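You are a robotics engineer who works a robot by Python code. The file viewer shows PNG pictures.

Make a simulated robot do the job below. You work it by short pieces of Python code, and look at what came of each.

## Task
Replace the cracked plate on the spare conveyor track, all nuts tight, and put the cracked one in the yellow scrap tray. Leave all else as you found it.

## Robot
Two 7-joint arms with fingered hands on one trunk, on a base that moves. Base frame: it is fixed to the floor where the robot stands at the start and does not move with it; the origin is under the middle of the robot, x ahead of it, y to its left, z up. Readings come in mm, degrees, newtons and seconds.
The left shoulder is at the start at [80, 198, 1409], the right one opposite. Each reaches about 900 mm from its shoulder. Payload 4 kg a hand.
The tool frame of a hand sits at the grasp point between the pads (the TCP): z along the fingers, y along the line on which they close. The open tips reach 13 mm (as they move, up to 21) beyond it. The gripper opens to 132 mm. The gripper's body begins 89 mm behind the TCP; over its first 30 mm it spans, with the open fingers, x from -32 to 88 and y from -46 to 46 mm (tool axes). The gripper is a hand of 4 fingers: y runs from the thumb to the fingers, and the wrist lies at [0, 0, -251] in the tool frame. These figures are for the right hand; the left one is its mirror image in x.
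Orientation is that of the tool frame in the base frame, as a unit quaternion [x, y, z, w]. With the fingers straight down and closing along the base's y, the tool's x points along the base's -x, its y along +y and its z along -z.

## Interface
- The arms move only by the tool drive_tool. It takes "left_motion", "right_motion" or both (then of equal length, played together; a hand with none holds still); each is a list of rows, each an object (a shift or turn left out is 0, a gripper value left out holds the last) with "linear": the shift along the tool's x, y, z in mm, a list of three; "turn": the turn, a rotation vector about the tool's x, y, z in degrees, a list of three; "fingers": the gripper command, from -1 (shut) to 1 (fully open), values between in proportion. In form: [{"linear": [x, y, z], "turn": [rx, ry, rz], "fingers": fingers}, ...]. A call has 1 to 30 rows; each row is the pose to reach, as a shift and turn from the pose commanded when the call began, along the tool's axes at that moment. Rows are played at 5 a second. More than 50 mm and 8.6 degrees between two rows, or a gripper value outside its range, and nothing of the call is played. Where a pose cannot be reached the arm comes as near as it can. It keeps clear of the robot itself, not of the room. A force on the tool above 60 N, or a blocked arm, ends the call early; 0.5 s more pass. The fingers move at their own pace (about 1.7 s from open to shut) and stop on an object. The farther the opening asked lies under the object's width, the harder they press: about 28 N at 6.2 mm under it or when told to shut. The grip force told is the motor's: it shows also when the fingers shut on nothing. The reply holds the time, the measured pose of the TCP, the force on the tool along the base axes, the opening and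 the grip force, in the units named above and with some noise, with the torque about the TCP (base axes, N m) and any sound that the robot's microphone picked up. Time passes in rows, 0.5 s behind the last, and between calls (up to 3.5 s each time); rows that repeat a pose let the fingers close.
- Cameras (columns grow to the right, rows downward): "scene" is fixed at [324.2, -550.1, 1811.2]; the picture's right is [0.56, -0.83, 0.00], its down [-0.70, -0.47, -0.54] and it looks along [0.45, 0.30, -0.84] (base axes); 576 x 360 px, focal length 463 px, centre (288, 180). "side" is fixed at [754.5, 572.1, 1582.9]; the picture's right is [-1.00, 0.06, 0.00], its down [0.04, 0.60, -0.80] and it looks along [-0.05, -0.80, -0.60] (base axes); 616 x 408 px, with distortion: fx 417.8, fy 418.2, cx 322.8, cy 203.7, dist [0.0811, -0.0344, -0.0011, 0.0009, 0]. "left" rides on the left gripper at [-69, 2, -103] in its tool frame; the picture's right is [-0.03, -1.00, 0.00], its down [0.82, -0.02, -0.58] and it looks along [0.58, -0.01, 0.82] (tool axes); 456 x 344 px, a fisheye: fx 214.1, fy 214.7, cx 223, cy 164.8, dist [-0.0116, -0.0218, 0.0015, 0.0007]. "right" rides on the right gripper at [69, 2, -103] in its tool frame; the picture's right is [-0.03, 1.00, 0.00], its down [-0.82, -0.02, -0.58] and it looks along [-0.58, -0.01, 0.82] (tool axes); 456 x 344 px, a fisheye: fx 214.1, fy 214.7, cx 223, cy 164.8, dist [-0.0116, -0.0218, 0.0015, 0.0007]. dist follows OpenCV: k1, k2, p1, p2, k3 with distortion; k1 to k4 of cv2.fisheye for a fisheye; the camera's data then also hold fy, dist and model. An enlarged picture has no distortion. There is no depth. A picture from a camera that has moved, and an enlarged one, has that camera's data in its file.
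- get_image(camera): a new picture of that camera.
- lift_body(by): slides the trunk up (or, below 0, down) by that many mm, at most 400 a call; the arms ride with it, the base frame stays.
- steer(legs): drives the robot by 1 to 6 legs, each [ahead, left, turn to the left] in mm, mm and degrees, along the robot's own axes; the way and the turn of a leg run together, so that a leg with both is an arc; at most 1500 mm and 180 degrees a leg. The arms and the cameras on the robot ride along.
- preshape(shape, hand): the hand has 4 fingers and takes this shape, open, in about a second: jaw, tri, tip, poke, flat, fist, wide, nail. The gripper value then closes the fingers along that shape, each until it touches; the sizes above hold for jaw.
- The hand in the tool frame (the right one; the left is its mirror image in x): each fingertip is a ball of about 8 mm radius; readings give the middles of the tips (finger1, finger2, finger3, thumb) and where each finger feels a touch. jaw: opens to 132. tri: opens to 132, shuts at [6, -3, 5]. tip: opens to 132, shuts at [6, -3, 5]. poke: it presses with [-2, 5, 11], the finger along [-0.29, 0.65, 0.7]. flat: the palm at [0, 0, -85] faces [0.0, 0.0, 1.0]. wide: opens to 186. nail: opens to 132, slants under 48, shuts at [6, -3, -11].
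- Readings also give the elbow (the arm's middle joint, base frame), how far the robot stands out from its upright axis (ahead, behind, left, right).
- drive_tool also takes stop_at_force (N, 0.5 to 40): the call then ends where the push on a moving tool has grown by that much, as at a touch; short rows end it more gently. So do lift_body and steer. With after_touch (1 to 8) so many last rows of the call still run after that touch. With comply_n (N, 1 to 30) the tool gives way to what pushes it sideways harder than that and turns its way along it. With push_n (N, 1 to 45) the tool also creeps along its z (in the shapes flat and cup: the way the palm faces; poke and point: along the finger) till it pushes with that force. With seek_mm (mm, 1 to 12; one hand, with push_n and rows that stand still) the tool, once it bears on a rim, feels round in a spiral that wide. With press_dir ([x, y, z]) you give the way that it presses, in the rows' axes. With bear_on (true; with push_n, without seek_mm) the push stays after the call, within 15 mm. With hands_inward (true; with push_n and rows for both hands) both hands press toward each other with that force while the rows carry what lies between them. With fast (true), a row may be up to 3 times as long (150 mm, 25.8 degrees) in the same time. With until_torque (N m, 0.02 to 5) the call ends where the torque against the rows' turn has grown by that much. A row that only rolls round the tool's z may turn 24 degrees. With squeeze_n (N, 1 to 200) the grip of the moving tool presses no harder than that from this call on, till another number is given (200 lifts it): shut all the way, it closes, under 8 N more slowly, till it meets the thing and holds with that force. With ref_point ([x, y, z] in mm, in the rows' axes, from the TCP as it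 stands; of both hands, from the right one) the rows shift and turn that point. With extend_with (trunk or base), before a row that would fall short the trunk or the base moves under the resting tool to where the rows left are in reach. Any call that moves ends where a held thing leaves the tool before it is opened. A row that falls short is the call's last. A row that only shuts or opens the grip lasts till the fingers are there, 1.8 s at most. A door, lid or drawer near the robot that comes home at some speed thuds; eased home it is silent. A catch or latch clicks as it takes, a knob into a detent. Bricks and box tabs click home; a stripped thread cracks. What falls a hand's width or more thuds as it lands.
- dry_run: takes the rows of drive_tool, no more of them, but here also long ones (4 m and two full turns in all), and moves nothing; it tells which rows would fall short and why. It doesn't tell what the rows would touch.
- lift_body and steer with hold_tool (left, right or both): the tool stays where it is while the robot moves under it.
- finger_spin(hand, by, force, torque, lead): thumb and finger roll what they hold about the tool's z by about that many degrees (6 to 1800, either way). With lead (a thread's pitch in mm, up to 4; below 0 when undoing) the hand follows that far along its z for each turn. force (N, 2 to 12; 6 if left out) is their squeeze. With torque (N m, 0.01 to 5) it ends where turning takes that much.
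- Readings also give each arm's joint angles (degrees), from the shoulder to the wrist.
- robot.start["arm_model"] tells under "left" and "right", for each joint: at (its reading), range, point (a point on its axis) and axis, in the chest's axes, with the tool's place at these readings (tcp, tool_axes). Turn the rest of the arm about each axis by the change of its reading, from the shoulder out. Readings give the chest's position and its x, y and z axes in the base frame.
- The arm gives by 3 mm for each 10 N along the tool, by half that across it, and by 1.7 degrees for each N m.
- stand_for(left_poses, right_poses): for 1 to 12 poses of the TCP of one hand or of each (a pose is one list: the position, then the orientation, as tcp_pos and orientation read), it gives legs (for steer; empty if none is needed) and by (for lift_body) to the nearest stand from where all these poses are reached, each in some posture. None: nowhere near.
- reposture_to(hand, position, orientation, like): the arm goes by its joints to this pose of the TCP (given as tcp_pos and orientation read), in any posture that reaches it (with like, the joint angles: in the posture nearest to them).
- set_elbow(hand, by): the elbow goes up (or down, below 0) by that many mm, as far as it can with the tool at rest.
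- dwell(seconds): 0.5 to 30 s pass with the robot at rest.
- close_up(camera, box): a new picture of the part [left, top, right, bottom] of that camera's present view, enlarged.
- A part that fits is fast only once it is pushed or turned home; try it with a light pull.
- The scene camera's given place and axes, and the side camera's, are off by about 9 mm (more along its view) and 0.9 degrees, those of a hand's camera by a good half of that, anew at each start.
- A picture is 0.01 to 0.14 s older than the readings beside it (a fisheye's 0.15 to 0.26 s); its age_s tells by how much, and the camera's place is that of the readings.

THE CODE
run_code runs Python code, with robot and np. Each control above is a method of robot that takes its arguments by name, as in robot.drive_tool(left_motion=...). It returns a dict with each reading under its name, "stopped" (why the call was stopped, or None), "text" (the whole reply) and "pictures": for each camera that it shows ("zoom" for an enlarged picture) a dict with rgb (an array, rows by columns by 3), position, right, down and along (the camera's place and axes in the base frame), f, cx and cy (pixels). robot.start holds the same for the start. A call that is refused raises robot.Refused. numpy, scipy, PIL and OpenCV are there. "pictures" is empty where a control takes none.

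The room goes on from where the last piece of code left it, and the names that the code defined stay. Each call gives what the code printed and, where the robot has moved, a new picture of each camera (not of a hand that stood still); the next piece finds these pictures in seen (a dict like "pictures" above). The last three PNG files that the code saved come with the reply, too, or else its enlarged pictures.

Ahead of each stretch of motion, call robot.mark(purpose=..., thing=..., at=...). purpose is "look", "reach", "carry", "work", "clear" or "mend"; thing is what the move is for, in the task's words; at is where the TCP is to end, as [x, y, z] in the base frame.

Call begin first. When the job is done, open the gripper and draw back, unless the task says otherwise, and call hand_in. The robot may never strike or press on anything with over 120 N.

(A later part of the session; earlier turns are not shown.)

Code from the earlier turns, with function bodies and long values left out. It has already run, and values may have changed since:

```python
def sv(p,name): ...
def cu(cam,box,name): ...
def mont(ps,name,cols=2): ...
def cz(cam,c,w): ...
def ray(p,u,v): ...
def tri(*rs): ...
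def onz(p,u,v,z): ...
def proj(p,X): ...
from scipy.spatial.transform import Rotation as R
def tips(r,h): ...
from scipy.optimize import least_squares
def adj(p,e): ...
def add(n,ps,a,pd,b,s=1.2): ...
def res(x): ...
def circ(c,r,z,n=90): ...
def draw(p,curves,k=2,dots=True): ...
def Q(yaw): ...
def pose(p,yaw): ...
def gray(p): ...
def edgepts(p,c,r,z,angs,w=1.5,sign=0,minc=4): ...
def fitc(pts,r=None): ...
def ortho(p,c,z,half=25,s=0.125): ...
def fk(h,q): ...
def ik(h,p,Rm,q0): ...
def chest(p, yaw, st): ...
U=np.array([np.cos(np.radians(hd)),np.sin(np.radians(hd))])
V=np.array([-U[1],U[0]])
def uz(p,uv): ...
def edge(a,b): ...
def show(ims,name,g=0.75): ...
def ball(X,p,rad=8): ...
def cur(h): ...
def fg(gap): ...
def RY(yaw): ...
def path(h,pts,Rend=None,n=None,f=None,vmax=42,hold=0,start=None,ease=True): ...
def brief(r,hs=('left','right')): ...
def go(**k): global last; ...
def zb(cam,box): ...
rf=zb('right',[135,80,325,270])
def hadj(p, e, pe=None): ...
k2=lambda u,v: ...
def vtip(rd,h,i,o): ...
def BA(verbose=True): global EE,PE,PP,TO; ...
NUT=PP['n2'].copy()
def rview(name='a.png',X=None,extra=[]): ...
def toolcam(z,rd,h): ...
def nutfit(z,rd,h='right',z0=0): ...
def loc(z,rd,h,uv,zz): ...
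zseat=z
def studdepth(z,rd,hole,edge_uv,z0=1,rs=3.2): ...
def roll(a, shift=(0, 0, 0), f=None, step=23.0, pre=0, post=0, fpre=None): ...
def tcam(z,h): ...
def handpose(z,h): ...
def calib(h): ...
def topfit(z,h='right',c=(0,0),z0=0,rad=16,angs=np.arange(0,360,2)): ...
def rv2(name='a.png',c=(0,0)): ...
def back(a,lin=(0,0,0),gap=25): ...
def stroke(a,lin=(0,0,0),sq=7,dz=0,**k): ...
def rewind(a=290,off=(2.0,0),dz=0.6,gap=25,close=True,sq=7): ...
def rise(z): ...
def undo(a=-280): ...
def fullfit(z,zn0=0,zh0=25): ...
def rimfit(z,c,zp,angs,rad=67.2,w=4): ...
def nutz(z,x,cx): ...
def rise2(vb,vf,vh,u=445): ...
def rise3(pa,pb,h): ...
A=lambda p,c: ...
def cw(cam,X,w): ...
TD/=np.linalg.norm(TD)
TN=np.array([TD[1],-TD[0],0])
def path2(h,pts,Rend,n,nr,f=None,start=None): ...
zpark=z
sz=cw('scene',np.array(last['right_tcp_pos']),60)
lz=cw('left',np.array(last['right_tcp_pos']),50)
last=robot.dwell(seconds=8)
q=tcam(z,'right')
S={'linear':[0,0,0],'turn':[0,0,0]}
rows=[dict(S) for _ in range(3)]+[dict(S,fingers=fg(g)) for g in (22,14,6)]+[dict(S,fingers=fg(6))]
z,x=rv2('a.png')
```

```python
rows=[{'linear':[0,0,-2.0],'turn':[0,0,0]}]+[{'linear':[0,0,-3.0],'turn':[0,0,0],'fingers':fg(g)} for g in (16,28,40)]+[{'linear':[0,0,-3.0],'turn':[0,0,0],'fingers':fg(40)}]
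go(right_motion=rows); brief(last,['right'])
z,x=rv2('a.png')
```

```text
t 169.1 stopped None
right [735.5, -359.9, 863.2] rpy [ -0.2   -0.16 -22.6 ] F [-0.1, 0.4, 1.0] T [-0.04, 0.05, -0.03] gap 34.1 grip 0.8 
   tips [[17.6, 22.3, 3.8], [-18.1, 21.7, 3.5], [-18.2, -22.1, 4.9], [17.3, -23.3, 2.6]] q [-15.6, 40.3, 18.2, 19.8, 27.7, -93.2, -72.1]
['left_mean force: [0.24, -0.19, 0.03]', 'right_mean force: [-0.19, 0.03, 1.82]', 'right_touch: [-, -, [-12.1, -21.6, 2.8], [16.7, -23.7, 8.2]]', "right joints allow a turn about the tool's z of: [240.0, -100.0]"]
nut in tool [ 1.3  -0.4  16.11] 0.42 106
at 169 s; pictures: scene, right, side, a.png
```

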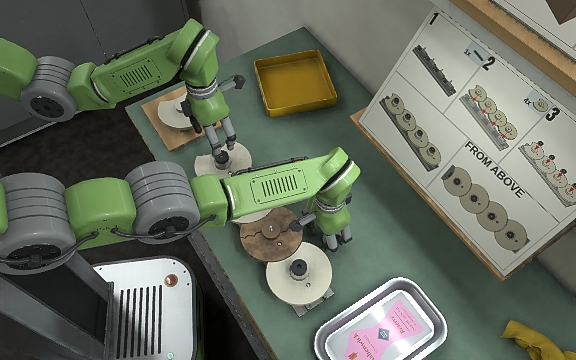

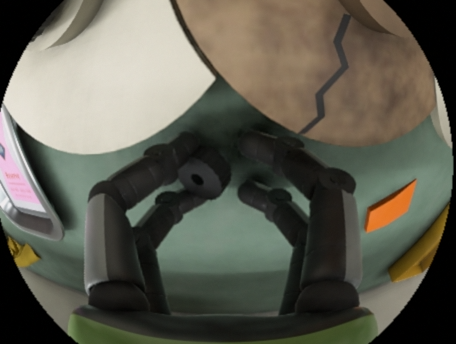

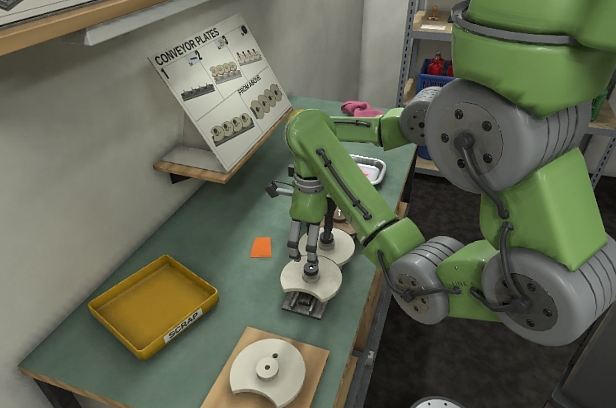

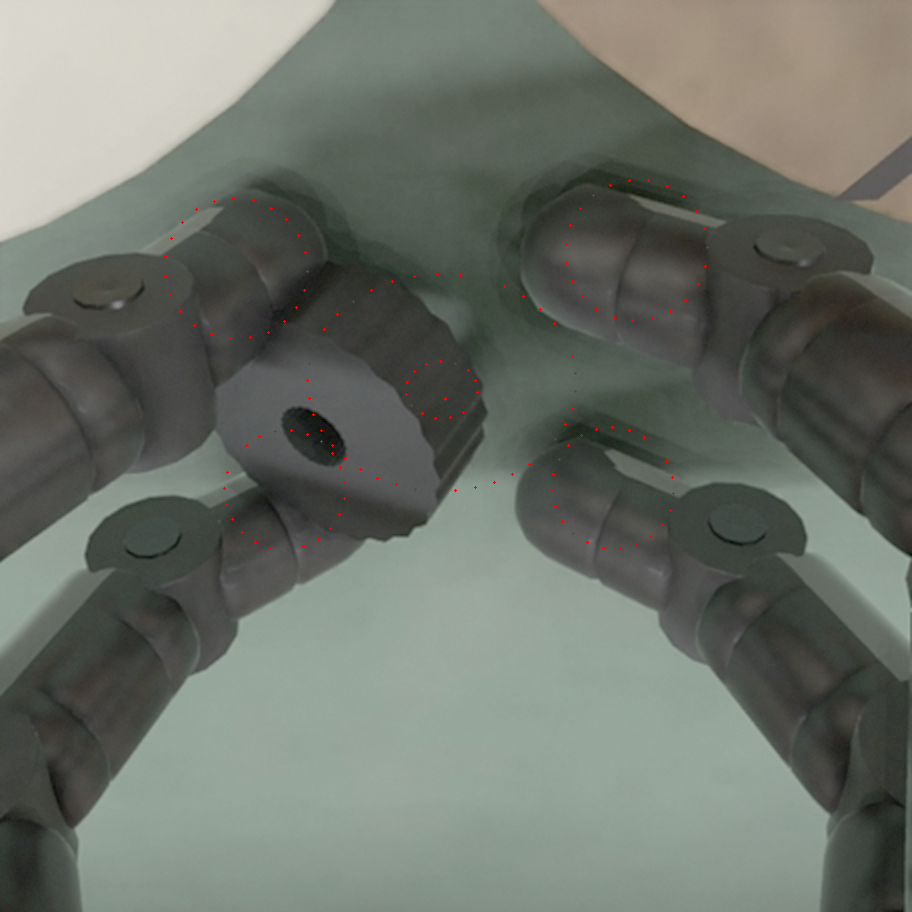

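```python
last=robot.dwell(seconds=1); brief(last,['right'])
z=zb('right',[125,110,245,230]); q=tcam(z,'right')
show([draw(q,[ball(np.array(t),q) for t in last['right_fingertips']],2)],'a.png',0.45)
sz=cw('scene',np.array(last['right_tcp_pos']),60); lz=cw('left',np.array(last['right_tcp_pos']),50)
show([draw(sz,[],2)],'b.png',0.55); show([draw(lz,[],2)],'c.png',0.55)
```

```text
t 170.1 stopped None
right [734.9, -359.4, 863.7] rpy [ -0.2   -0.16 -22.6 ] F [0.3, -0.3, 2.1] T [-0.04, -0.01, 0.02] gap 38.2 grip 0.3 
   tips [[16.9, 25.8, 3.4], [-18.7, 25.5, 5.2], [-17.9, -26.4, 4.9], [19.7, -26.3, 5.2]] q [-15.6, 40.3, 18.2, 19.8, 27.7, -93.2, -72.1]
['left_mean force: [0.1, -0.19, -0.07]', 'right_mean force: [0.03, 0.0, 1.98]', 'right_touch: [[20.6, 24.8, 14.2], [-17.1, 24.9, 13.8], [-14.4, -24.5, 7.3], [16.7, -27.4, 8.5]]']
at 170 s; pictures: scene, right, side, a.png, b.png, c.png
```

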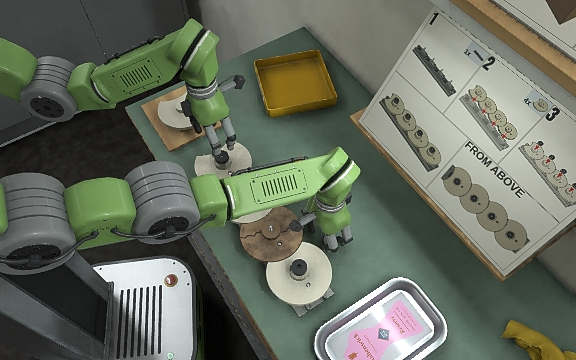

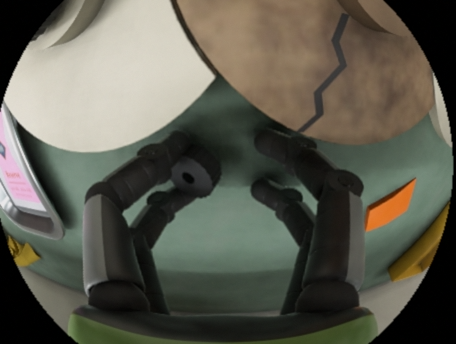

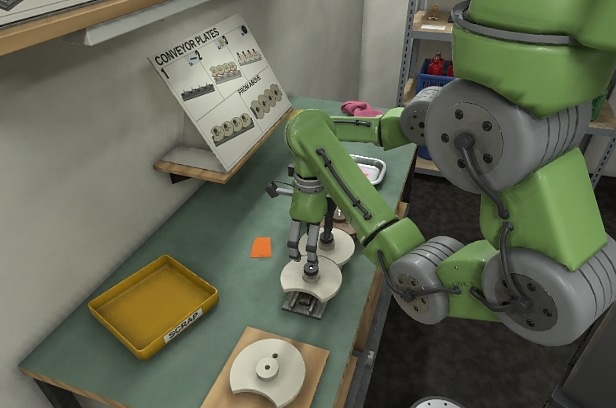

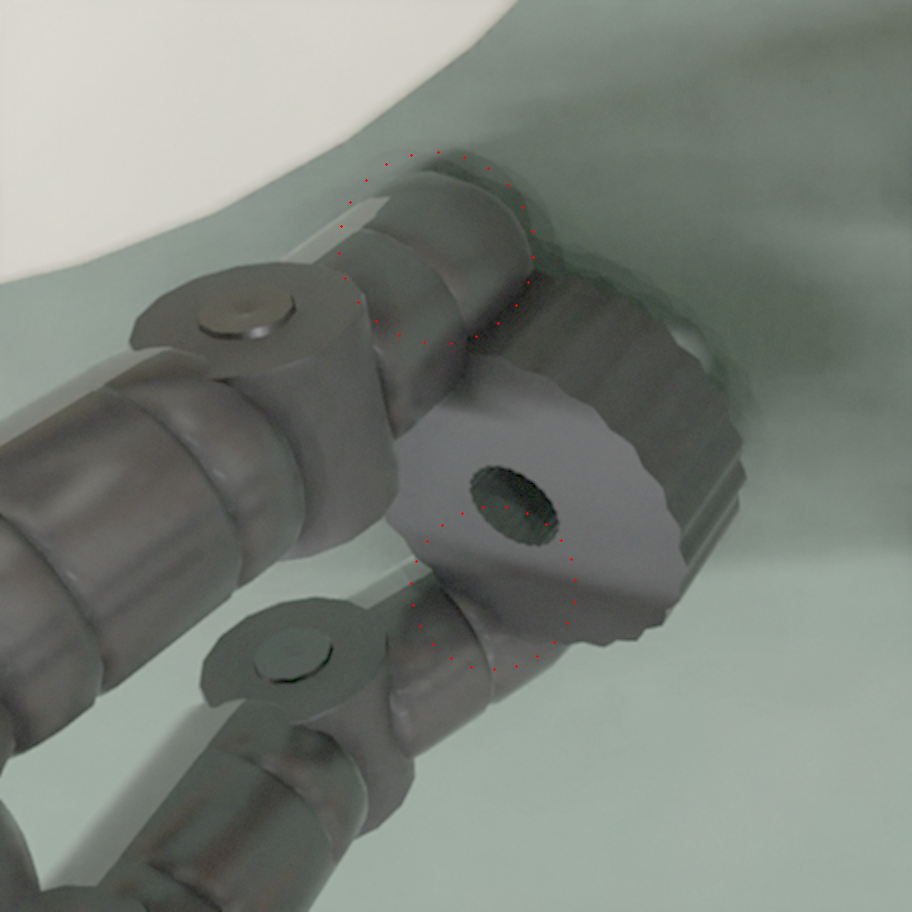

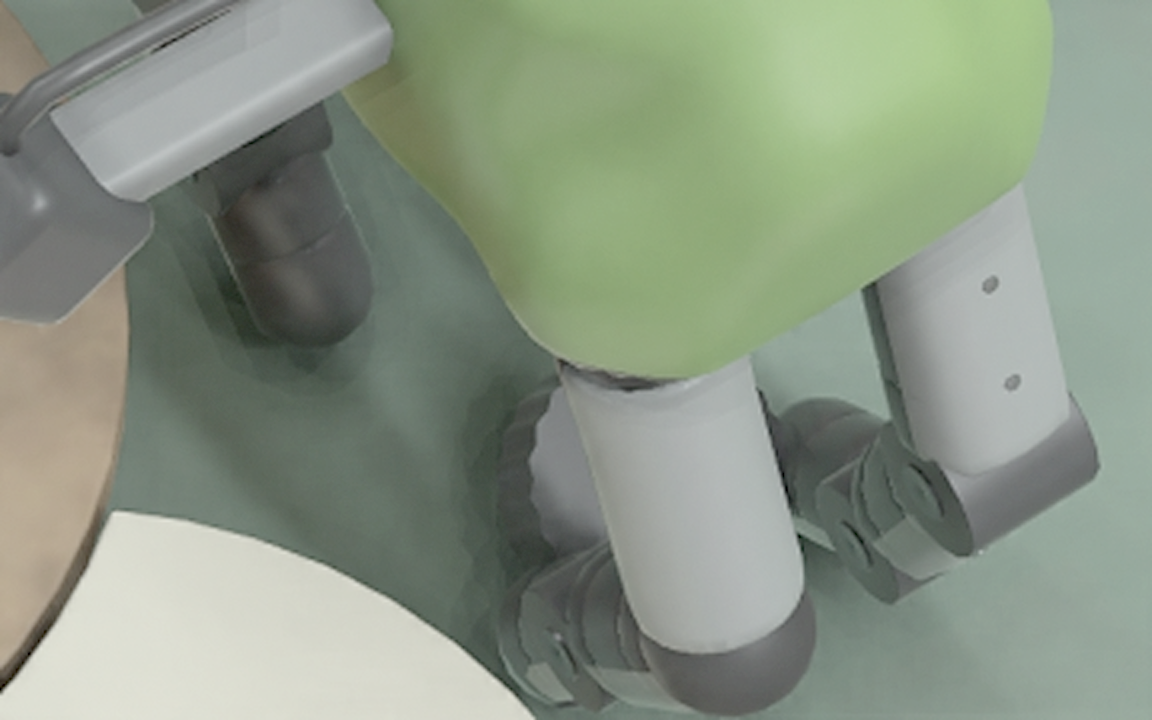

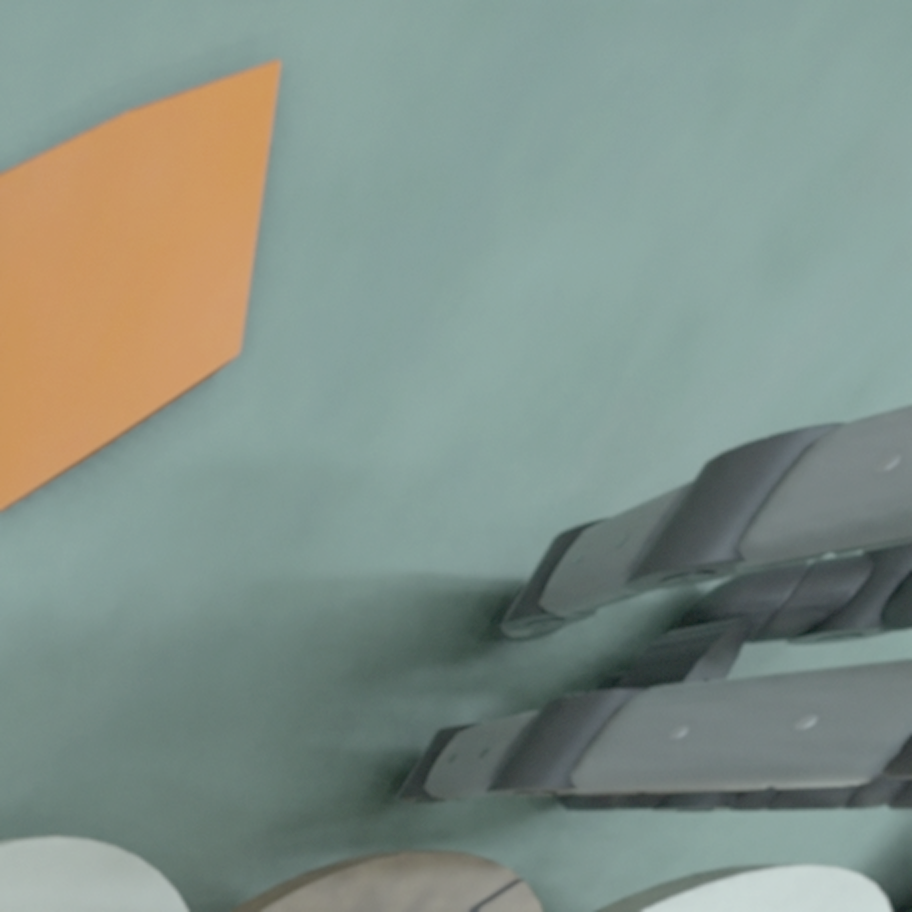

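```python
def nutpose(z,top,hole,bot,x0,h='right',q=None):
    q=tcam(z,h) if q is None else q
    def ax(v): return R.from_rotvec([v[3],v[4],0],degrees=True)
    def radial(v,uv,d):
        Rm=ax(v); n=Rm.apply([0,0,1]); c=v[:3]+n*d; o,dd=ray(q,*k2(*uv)); X=o+dd*((c-o)@n)/(dd@n); return X-c
    def f(v):
        return np.r_[[np.linalg.norm(radial(v,p,0))-15.8 for p in top],3*radial(v,hole,0),[np.linalg.norm(radial(v,p,12))-15.8 for p in bot]]
    s=least_squares(f,x0,loss='soft_l1',f_scale=0.4); v=s.x; n=ax(v).apply([0,0,1])
    return v,n,np.round(s.fun,1)
v,n,e=nutpose(z,[(510,365),(548,378),(596,408),(636,447),(665,491),(682,532),(685,575),(665,618),(600,645),(560,640),(470,598),(432,565),(392,517)],(514,506),[(560,272),(610,287),(665,328),(710,380),(742,440),(745,478)],[1,-18,-8,-40,0])
print(v,n,e); C=v[:3]+6*n
for t in last['right_fingertips'][2:]:
    d=np.array(t)-C; print('axial',d@n,'radial',np.linalg.norm(d-(d@n)*n))
e1=np.array([0,0,1.])-n[2]*n; e1/=np.linalg.norm(e1); print('lowest: knurl',(v[:3]+12*n+16*e1),'neck',(v[:3]+18*n+9.5*e1))
def onx(q,uv,x):
    o,d=ray(q,*k2(*uv)); return o+d*(x-o[0])/d[0]
for nm,pp,j,t in [('55',rf,(53,345),(167,312)),('32',zseat,(89,287),(231,254)),('13',zseat,(178,281),(316,252)),('38',z,(245,316),(440,255))]:
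    q=tcam(pp,'right'); a=onx(q,j,28); b=onx(q,t,18); print(nm,a,b,np.degrees(np.arctan2(b[1]-a[1],b[2]-a[2])))
```

```text
[  2.01 -20.21  -7.57 -24.56   4.18] [0.07 0.42 0.91] [-0.3  0.2  0.4  0.4  0.3  0.2  0.1 -0.1  0.1  0.1 -0.1 -0.4 -0.5 -0.3
 -0.4  0.2  0.1  0.3 -0.2 -0.4 -0.  -0.1]
axial 1.3293780687449506 radial 23.16259065072467
axial 4.302761040118244 radial 20.16707557080295
lowest: knurl [  0.43 -29.54  10.06] neck [  1.84 -21.23  12.76]
55 [ 28.   -40.95 -19.78] [ 18.   -35.86   5.7 ] 11.289629251954869
32 [ 28.   -32.1  -18.97] [ 18.   -24.21   4.82] 18.338246808472523
13 [ 28.   -24.   -18.32] [ 18.   -14.36   4.73] 22.691158728599902
38 [ 28.   -33.75 -19.32] [ 18.   -26.7    7.19] 14.880753676802724
at 170 s; pictures: none, as the robot has not moved
```

```python
rows=[{'linear':[0,0,-0.7],'turn':[0,0,0],'fingers':fg(g)} for g in (50,65,80,95)]; rows+=[dict(rows[-1]),dict(rows[-1])]
go(right_motion=rows); brief(last,['right'])
z=zb('right',[85,100,245,260]); q=tcam(z,'right')
show([draw(q,[ball(np.array(t),q) for t in last['right_fingertips']],2)],'a.png',0.45)
```

```text
t 172.8 stopped None
right [735.5, -358.6, 864.1] rpy [ -0.09  -0.14 -22.84] F [0.8, -0.1, 0.7] T [0.01, -0.01, -0.02] gap 96.1 grip 0.0 
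   tips [[18.4, 55.9, 5.4], [-17.1, 55.8, 5.1], [-18.4, -56.2, 4.5], [17.7, -57.1, 4.6]] q [-15.7, 40.0, 18.6, 19.9, 27.9, -93.4, -72.0]
['left_mean force: [0.06, -0.04, 0.02]', 'right_mean force: [-0.21, -0.21, 0.93]', 'right_touch: [-, [-16.5, 59.3, 14.2], -, -]', "right joints allow a turn about the tool's z of: [240.0, -100.0]"]
at 173 s; pictures: scene, right, side, a.png
```

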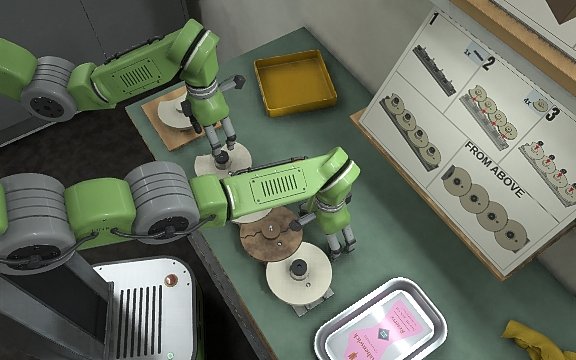

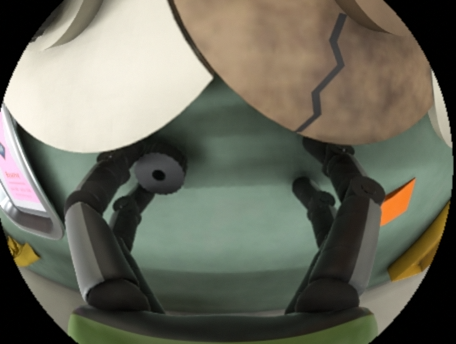

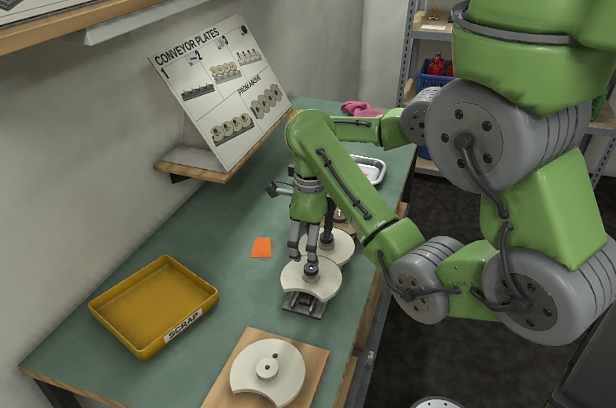

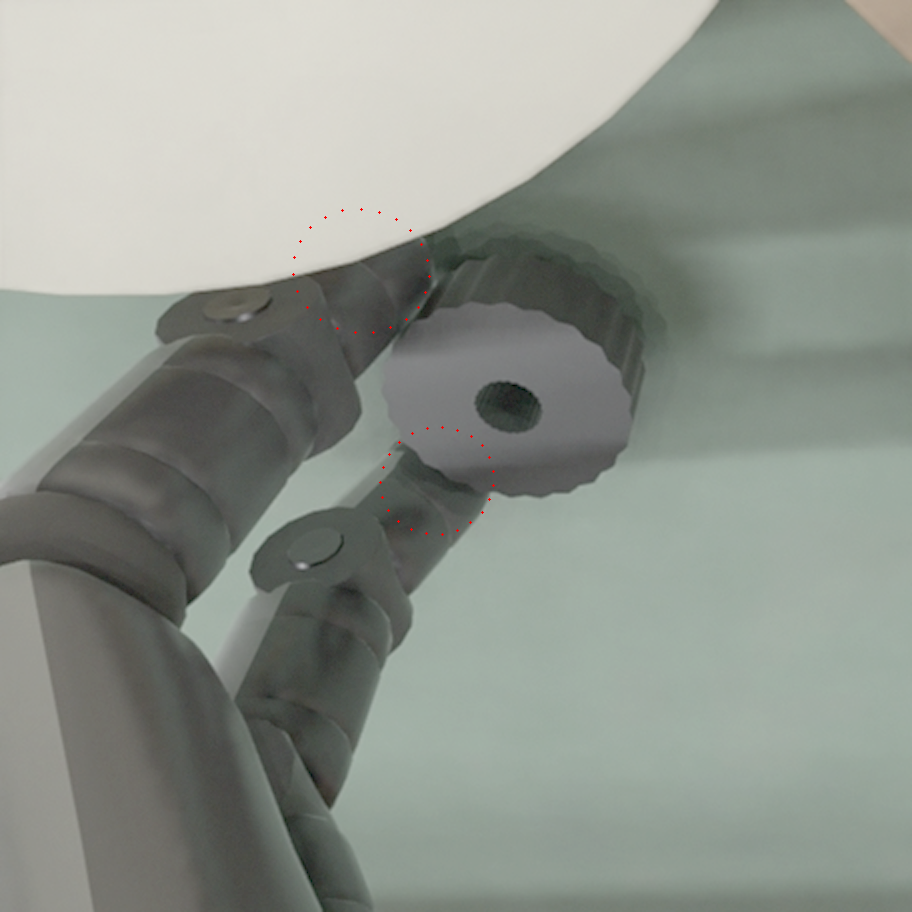

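```python
v,n,e=nutpose(z,[(450,304),(510,305),(550,317),(602,347),(625,385),(633,425),(615,466),(570,492),(527,496),(440,471),(400,440),(384,400),(388,352)],(508,406),[(530,254),(580,273),(622,308),(643,350)],[1,-40,-5,0,0])
print(v,n,e); p0,R0_=cur('right'); NB=p0+R0_.apply(v[:3]); print('nut on bench',NB)
robot.mark(purpose='clear',thing='nut, set aside on the bench',at=[560.0,-470.0,1000.0])
up=p0+TD*10+TN*2
rr=path('right',[[up[0],up[1],885],[up[0]-4,up[1]-2,935],[up[0]-25,up[1]-22,980],[640,-425,1003],[555,-468,1003]],None,n=15)
rr=[dict(q,fingers=fg(g)) for q,g in zip(rr,[95]*5+list(np.linspace(90,40,10)))]
go(right_motion=rr); brief(last,['right'])
s1=A(cw('scene',NB,96),'scene'); show([draw(s1,[circ(NB,16,NB[2],40)],1)],'a.png')
```

```text
[  3.2  -38.48  -6.04   0.11   0.14] [ 0. -0.  1.] [ 0.2 -0.2 -0.3  0.3 -0.   0.2  0.4  0.2 -0.2 -0.2  0.4 -0.1  0.   0.2
 -0.  -0.   0.1 -0.3 -0.3 -0. ]
nut on bench [ 717.6  -392.8   870.19]
t 176.3 stopped None
right [554.9, -470.2, 1004.2] rpy [ -0.09  -0.13 -22.73] F [-0.7, 0.3, 0.3] T [0.01, 0.02, 0.02] gap 40.8 grip 0.0 
   tips [[17.6, 28.3, 5.1], [-18.2, 27.3, 5.5], [-18.0, -27.4, 4.7], [19.2, -28.1, 4.8]] q [6.5, 10.3, 63.4, 29.5, 46.5, -129.1, -75.7]
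["right joints allow a turn about the tool's z of: [250.0, -110.0]"]
at 176 s; pictures: scene, right, side, a.png
```

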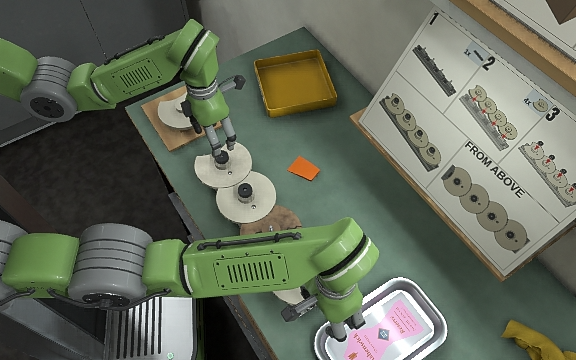

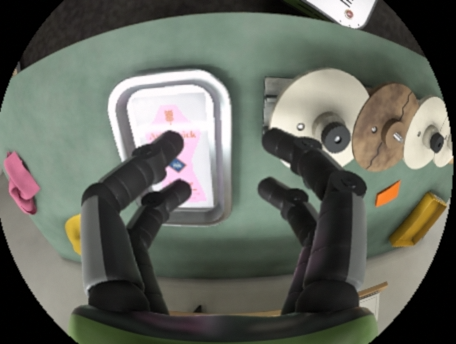

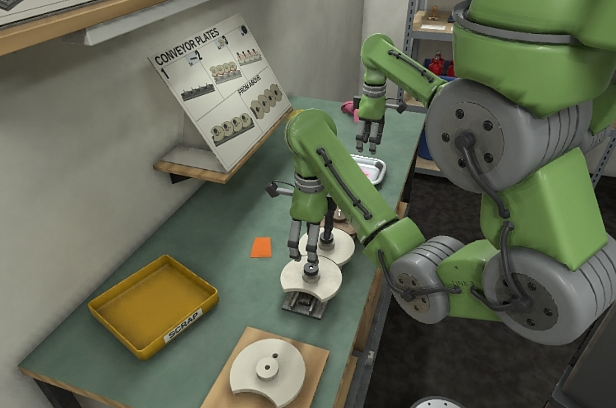

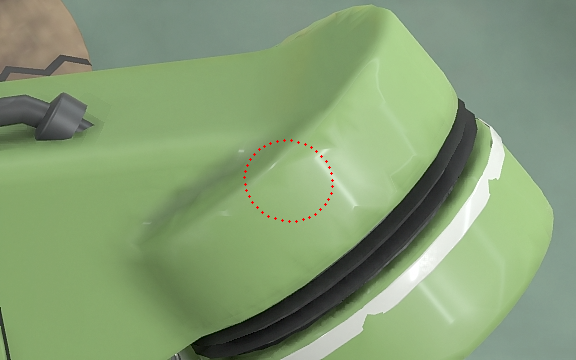

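```python
lz=cw('left',NB,50); q=hadj(lz,EE['left']); im0=draw(q,[circ(NB,16,NB[2],20)],1)
HUB=np.array([NUT[0],NUT[1],914.6])
robot.mark(purpose='reach',thing='cracked plate',at=[float(HUB[0]),float(HUB[1]),916.0])
rl=path('left',[[685,-195,990],[HUB[0]+3,HUB[1]+8,972],[HUB[0],HUB[1],957]],RY(-22.4),n=9,f=(fg(62),fg(48)))
go(left_motion=rl); brief(last,['left'])
def lv(name='a.png',box=[105,15,345,255],cs=[],g=0.7):
    z=zb('left',box); q=tcam(z,'left'); im=draw(q,[ball(np.array(t),q) for t in last['left_fingertips']]+cs,2); show([im],name,g); return z
def totool(X,h='left'):
    p0,R0_=cur(h); return R0_.inv().apply(np.array(X)-p0)
c=totool(HUB); print(c)
zl=lv(cs=[circ(c,19.6,c[2],40),circ(c,67.2,c[2]+12)]); show([im0],'b.png')
```

```text
t 179.2 stopped None
left [656.3, -265.6, 956.0] rpy [ -0.2   -0.16 -22.73] F [-0.7, 0.3, -0.7] T [-0.03, -0.01, 0.0] gap 47.4 grip 0.1 
   tips [[-17.8, 32.2, 6.2], [17.8, 32.3, 6.3], [18.0, -32.0, 6.1], [-18.4, -32.3, 5.1]] q [-29.7, 8.7, 42.5, 54.7, 130.3, 133.8, -84.2]
["left joints allow a turn about the tool's z of: [90.0, -260.0]"]
[ 0.14 -1.2  41.4 ]
at 179 s; pictures: scene, left, side, a.png, b.png
```

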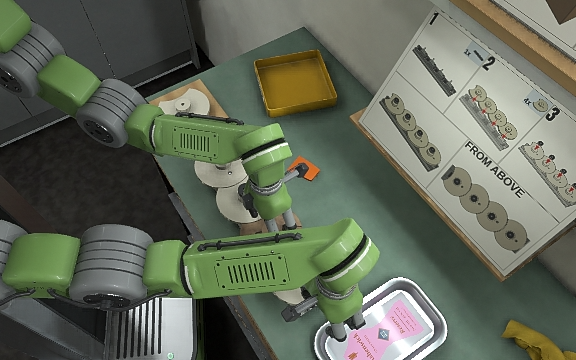

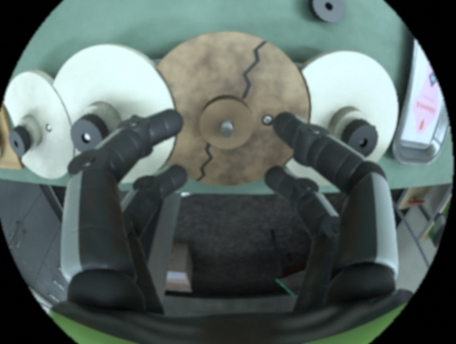

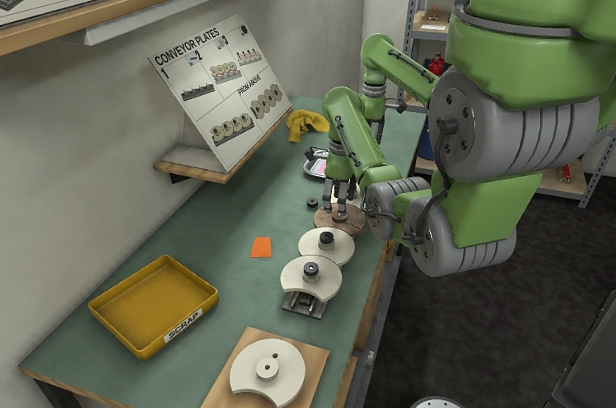

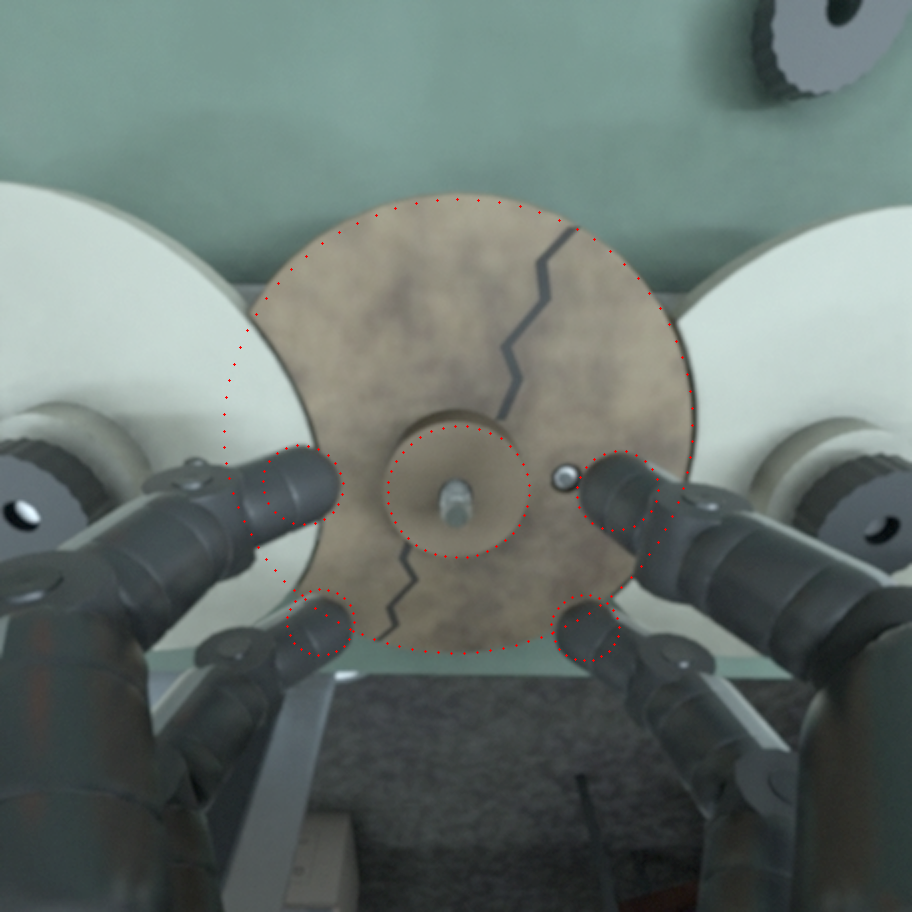

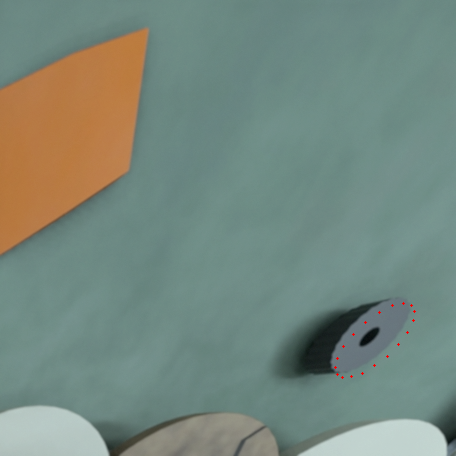

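```python
def rimfit2(z,h,c,zp,angs,rad=67.2,ws=(3,1.2),sign=0):
    q=tcam(z,h)
    for ww in ws:
        pts=edgepts(q,c,rad,zp,angs,ww,sign,3); uv=proj(q,pts); rs=[ray(q,a,b) for a,b in uv]; o=rs[0][0]; D=np.array([r_[1] for r_ in rs])
        def f(v):
            X=o+D*((v[2]-o[2])/D[:,2])[:,None]; return np.hypot(X[:,0]-v[0],X[:,1]-v[1])-rad
        s=least_squares(f,[c[0],c[1],zp],loss='soft_l1',f_scale=0.2); c=s.x[:2]; zp=s.x[2]
    return s.x,np.median(np.abs(s.fun)),len(uv)
v,e,n=rimfit2(zl,'left',c[:2],c[2]+12,np.r_[np.arange(130,230,2),np.arange(-22,22,1.5)]); print(v,e,n)
q=tcam(zl,'left'); print('stud top',onz(q,*k2(456,513),v[2]-26.5),'pin',onz(q,*k2(566,478),v[2]),'n1',onz(q,*k2(22,513),v[2]-30.1),'n3',onz(q,*k2(882,530),v[2]-30.1))
zref=zl; rref=last; vref=v
sh=np.array([v[0],v[1],v[2]-14.0]); p0,R0_=cur('left')
rl=path('left',[p0+R0_.apply(sh)],None,n=4,f=(fg(48),fg(42)))
go(left_motion=rl); brief(last,['left'])
zl=lv(box=[110,25,340,255],cs=[circ((0,0),19.6,2,40),circ((0,0),67.2,14)])
```

```text
[-0.71 -0.42 52.5 ] 0.09974779809195411 65
stud top [-2.36 -0.21 26.  ] pin [ -1.28 -32.97  52.5 ] n1 [ -1.81 106.04  22.4 ] n3 [  -1.8  -106.87   22.4 ]
t 180.3 stopped None
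left [657.7, -267.5, 918.0] rpy [ -0.09  -0.13 -22.73] F [-1.1, 0.7, -0.9] T [0.01, -0.03, 0.01] gap 42.6 grip 0.2 
   tips [[-18.2, 27.4, 5.4], [17.4, 28.8, 4.8], [17.5, -27.9, 5.4], [-17.6, -28.3, 5.1]] q [-29.7, 10.7, 35.8, 54.3, 135.7, 125.5, -78.8]
["left joints allow a turn about the tool's z of: [100.0, -250.0]"]
at 180 s; pictures: scene, left, side, a.png
```

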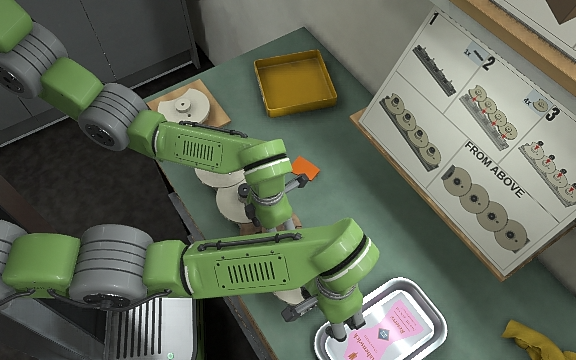

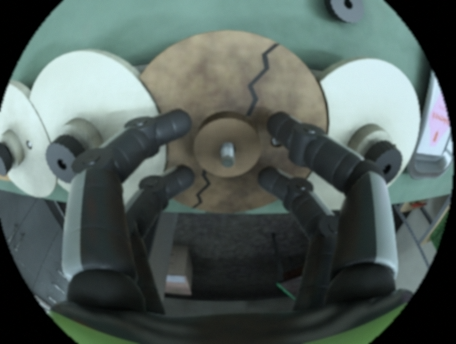

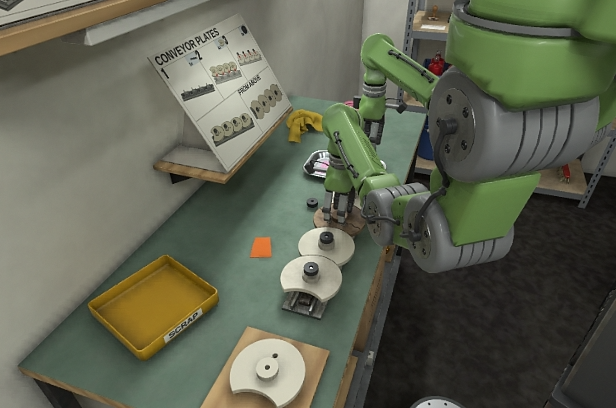

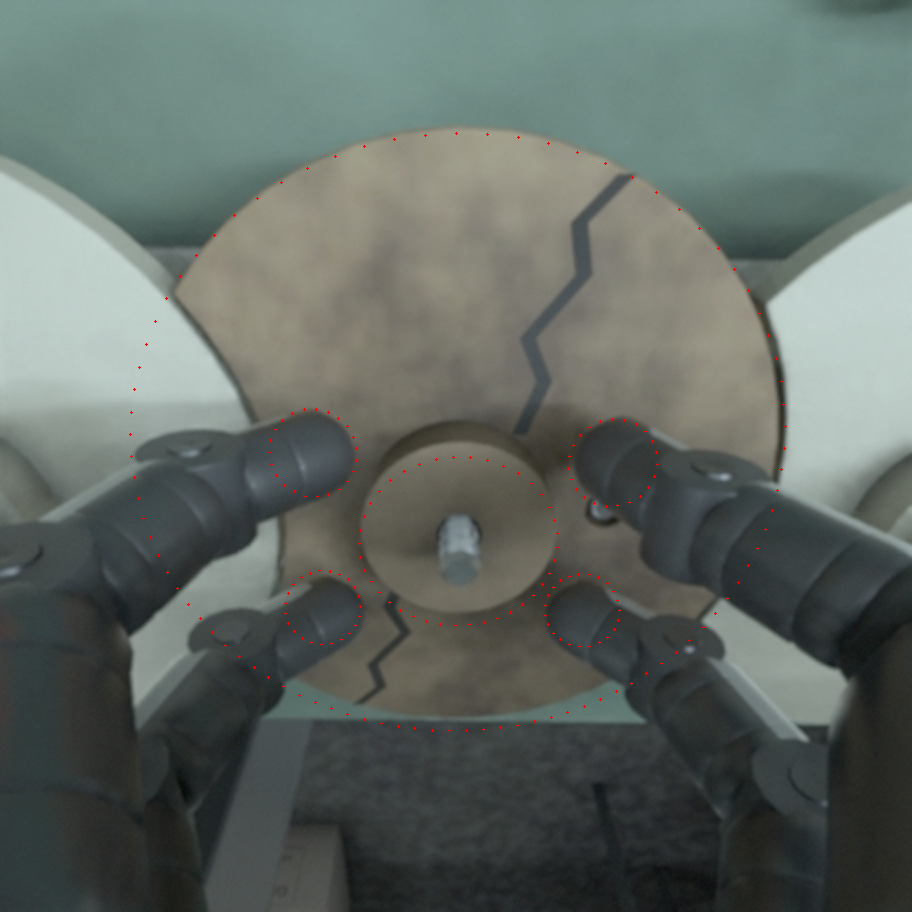

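```python
v,e,n=rimfit2(zl,'left',(-1.5,0),16,np.r_[np.arange(130,230,2),np.arange(-22,22,1.5)],ws=(4,2,1.2)); print(v,e,n)
q=tcam(zl,'left')
hp=edgepts(q,v[:2],19.6,v[2]-12,np.arange(0,360,4),1.5,0,2); print('hub',fitc(hp))
```

```text
[-0.48 -0.22 16.53] 0.10090237336685703 70
hub (array([-1.76, -0.15, 19.67]), np.float64(0.05283885987890713), 89)
at 180 s; pictures: none, as the robot has not moved
```

```python
lin=[-1.2,-0.2,2.2]
rows=[{'linear':lin,'turn':[0,0,0],'fingers':fg(34)}]+[{'linear':lin,'turn':[0,0,0],'fingers':fg(18)} for _ in range(3)]
go(left_motion=rows,squeeze_n=16); brief(last,['left'])
zl=lv(box=[110,25,340,255]); zgr=zl; rgr=last
v,e,n=rimfit2(zl,'left',(0,0),14.3,np.r_[np.arange(130,230,2),np.arange(-22,22,1.5)],ws=(3,1.2)); print(v,e,n)
```

```text
t 182.2 stopped None
left [659.3, -267.5, 914.3] rpy [ -0.09  -0.13 -22.73] F [0.0, 1.6, 0.1] T [0.02, 0.03, 0.03] gap 22.5 grip 11.1 
   tips [[-18.5, 15.3, 3.7], [17.8, 15.6, 3.6], [18.4, -18.7, 4.5], [-18.6, -16.2, 4.5]] q [-29.6, 11.0, 35.2, 54.2, 136.2, 124.7, -78.4]
['left_mean force: [-0.13, 0.51, 0.27]', 'left_touch: [[-13.6, 11.9, 3.8], [14.2, 12.9, 4.0], [14.1, -14.9, 4.2], [-13.9, -13.0, 3.6]]', 'right_mean force: [-0.19, 0.15, -0.12]', "left joints allow a turn about the tool's z of: [100.0, -250.0]"]
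[-0.03 -0.67 11.95] 0.09084683686831596 72
at 182 s; pictures: scene, left, side, a.png
```

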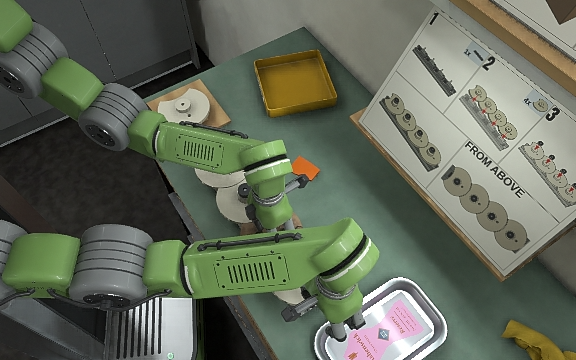

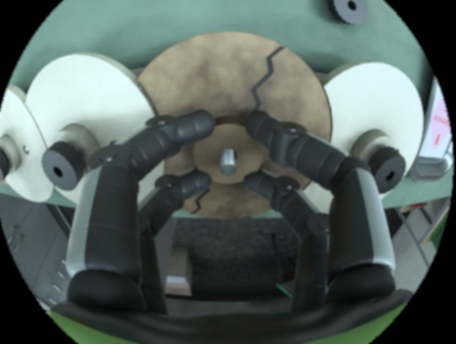

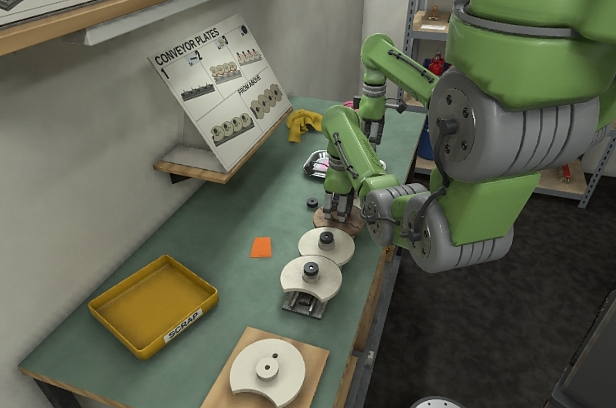

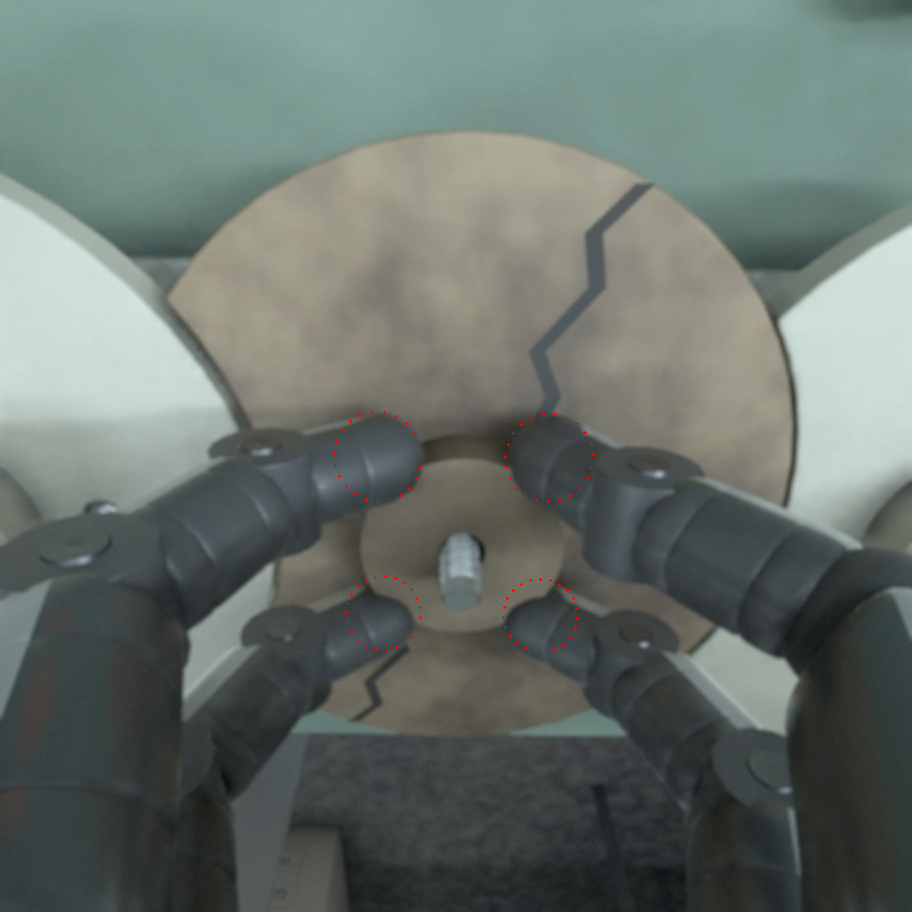

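```python
robot.mark(purpose='carry',thing='cracked plate',at=[float(HUB[0]),float(HUB[1]),975.0])
rows=[{'linear':[0,0,-float(v)],'turn':[0,0,0]} for v in (2,5,9,14,20,26,32,38,44,50)]
go(left_motion=rows,comply_n=2,stop_at_force=9); brief(last,['left'])
zl=lv(box=[110,25,340,255])
rz=cw('right',HUB+[0,0,20],70); sd_=cw('side',HUB+[0,0,20],102); show([draw(rz,[],1),draw(sd_,[],1)],'b.png')
```

```text
t 184.9 stopped None
left [656.8, -266.7, 965.8] rpy [ -0.07  -0.25 -22.73] F [0.7, -0.2, -2.7] T [-0.01, -0.05, -0.01] gap 22.7 grip 16.4 
   tips [[-18.4, 14.1, 3.3], [17.8, 15.4, 4.0], [18.4, -18.7, 4.5], [-19.6, -16.7, 2.9]] q [-29.6, 9.1, 43.7, 54.0, 129.2, 135.5, -85.5]
['left_touch: [[-14.0, 11.4, 4.0], [14.1, 12.0, 4.0], [14.0, -15.0, 3.7], [-14.6, -12.9, 2.9]]', "left joints allow a turn about the tool's z of: [90.0, -270.0]"]
at 185 s; pictures: scene, left, side, a.png, b.png
```

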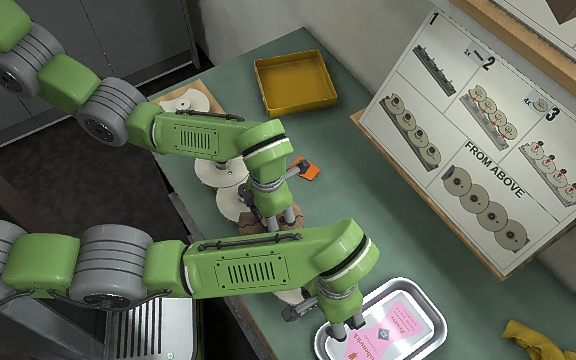

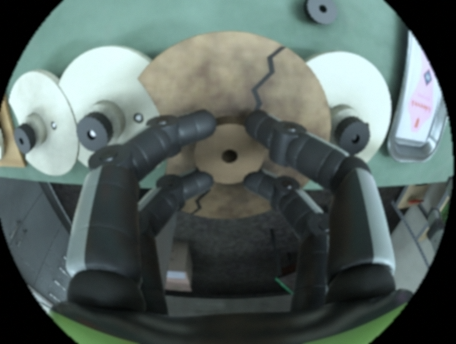

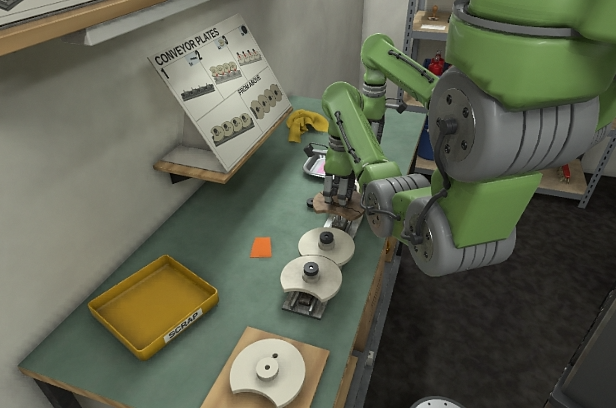

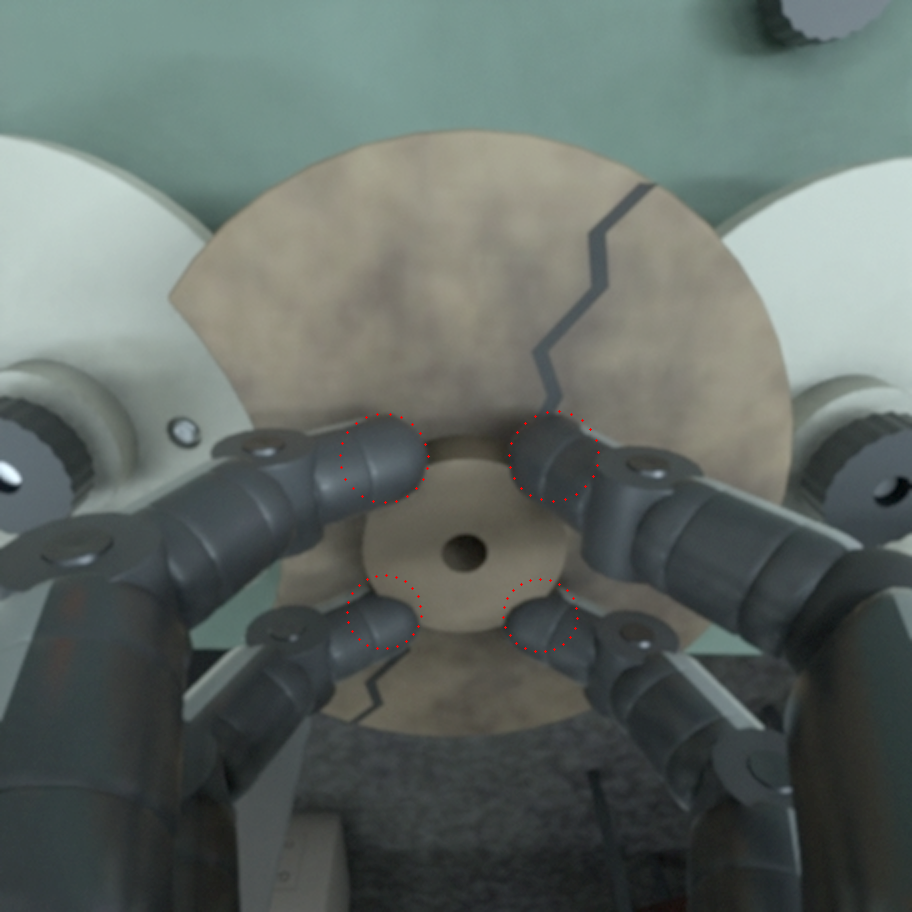

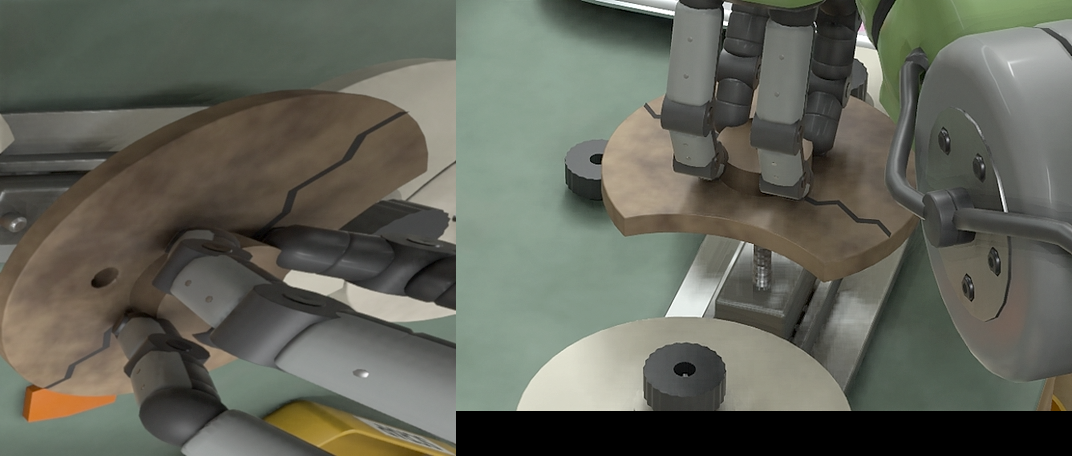

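```python
zup=zl; rup=last; sd_up=sd_
uv=lambda u,v,z: [*(U*u+V*v),z]
TR=np.mean([PP[f'tr{j}'] for j in range(4)],0); tg=np.array([TR[0]-6,TR[1]+3,925.]); print(TR)
pts=[uv(740,75,980),uv(830,215,985),uv(940,360,965),tg]
rl=path('left',pts,None,n=20)
chk=rl+[dict(rl[-1],linear=list(map(float,np.array(rl[-1]['linear'])+[0,0,53])))]
d=robot.dry_run(left_motion=chk); print(d['text'])
```

```text
[1069.78  -47.58  888.25]
every row is in reach
left fingertips at the last pose, as now bent (base frame): [[1086.0, -38.0, 868.0], [1053.0, -23.0, 867.0], [1040.0, -53.0, 867.0], [1075.0, -66.0, 868.0]]
at 185 s; pictures: scene, side
```

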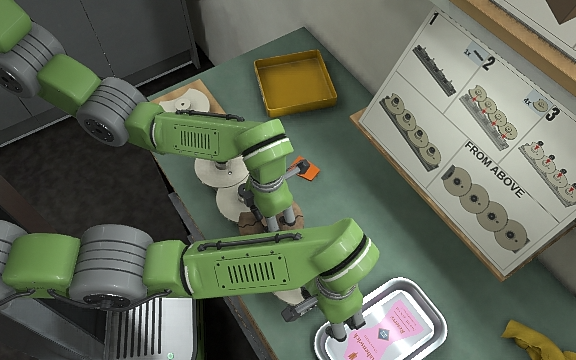

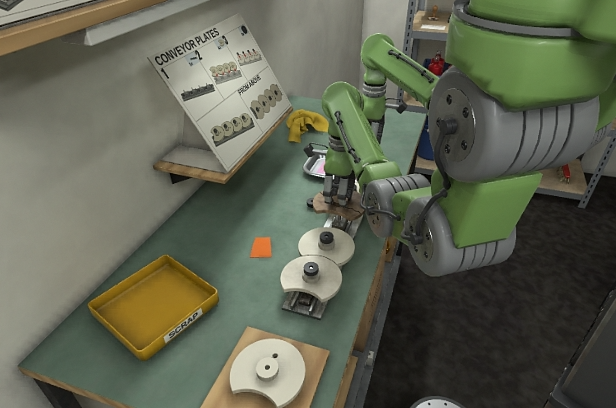

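```python
robot.mark(purpose='carry',thing='cracked plate into the yellow scrap tray',at=[float(tg[0]),float(tg[1]),875.0])
go(left_motion=rl); brief(last,['left'])
pc=np.array(last['left_tcp_pos'])
s1=A(cw('scene',pc-[0,0,30],140),'scene'); s2=A(cw('side',pc-[0,0,30],190),'side')
cs=[circ(pc,67.2,888)]
show([draw(s1,cs,1),draw(s2,cs,1)],'a.png')
```

```text
t 189.4 stopped None
left [1065.6, -42.5, 922.5] rpy [ -0.2   -0.16 -22.73] F [-0.4, 0.9, -1.9] T [-0.02, 0.02, 0.0] gap 22.7 grip 15.6 
   tips [[-18.4, 14.1, 3.3], [18.0, 14.3, 3.7], [18.1, -17.3, 3.7], [-19.6, -16.7, 2.9]] q [22.1, 35.5, 24.1, 30.6, 144.9, 109.4, -121.6]
['left_touch: [[-13.5, 10.9, 3.1], [13.9, 11.6, 3.9], [14.1, -13.3, 4.0], [-15.1, -12.6, 3.0]]', "left joints allow a turn about the tool's z of: [50.0, -290.0]"]
at 189 s; pictures: scene, left, side, a.png
```

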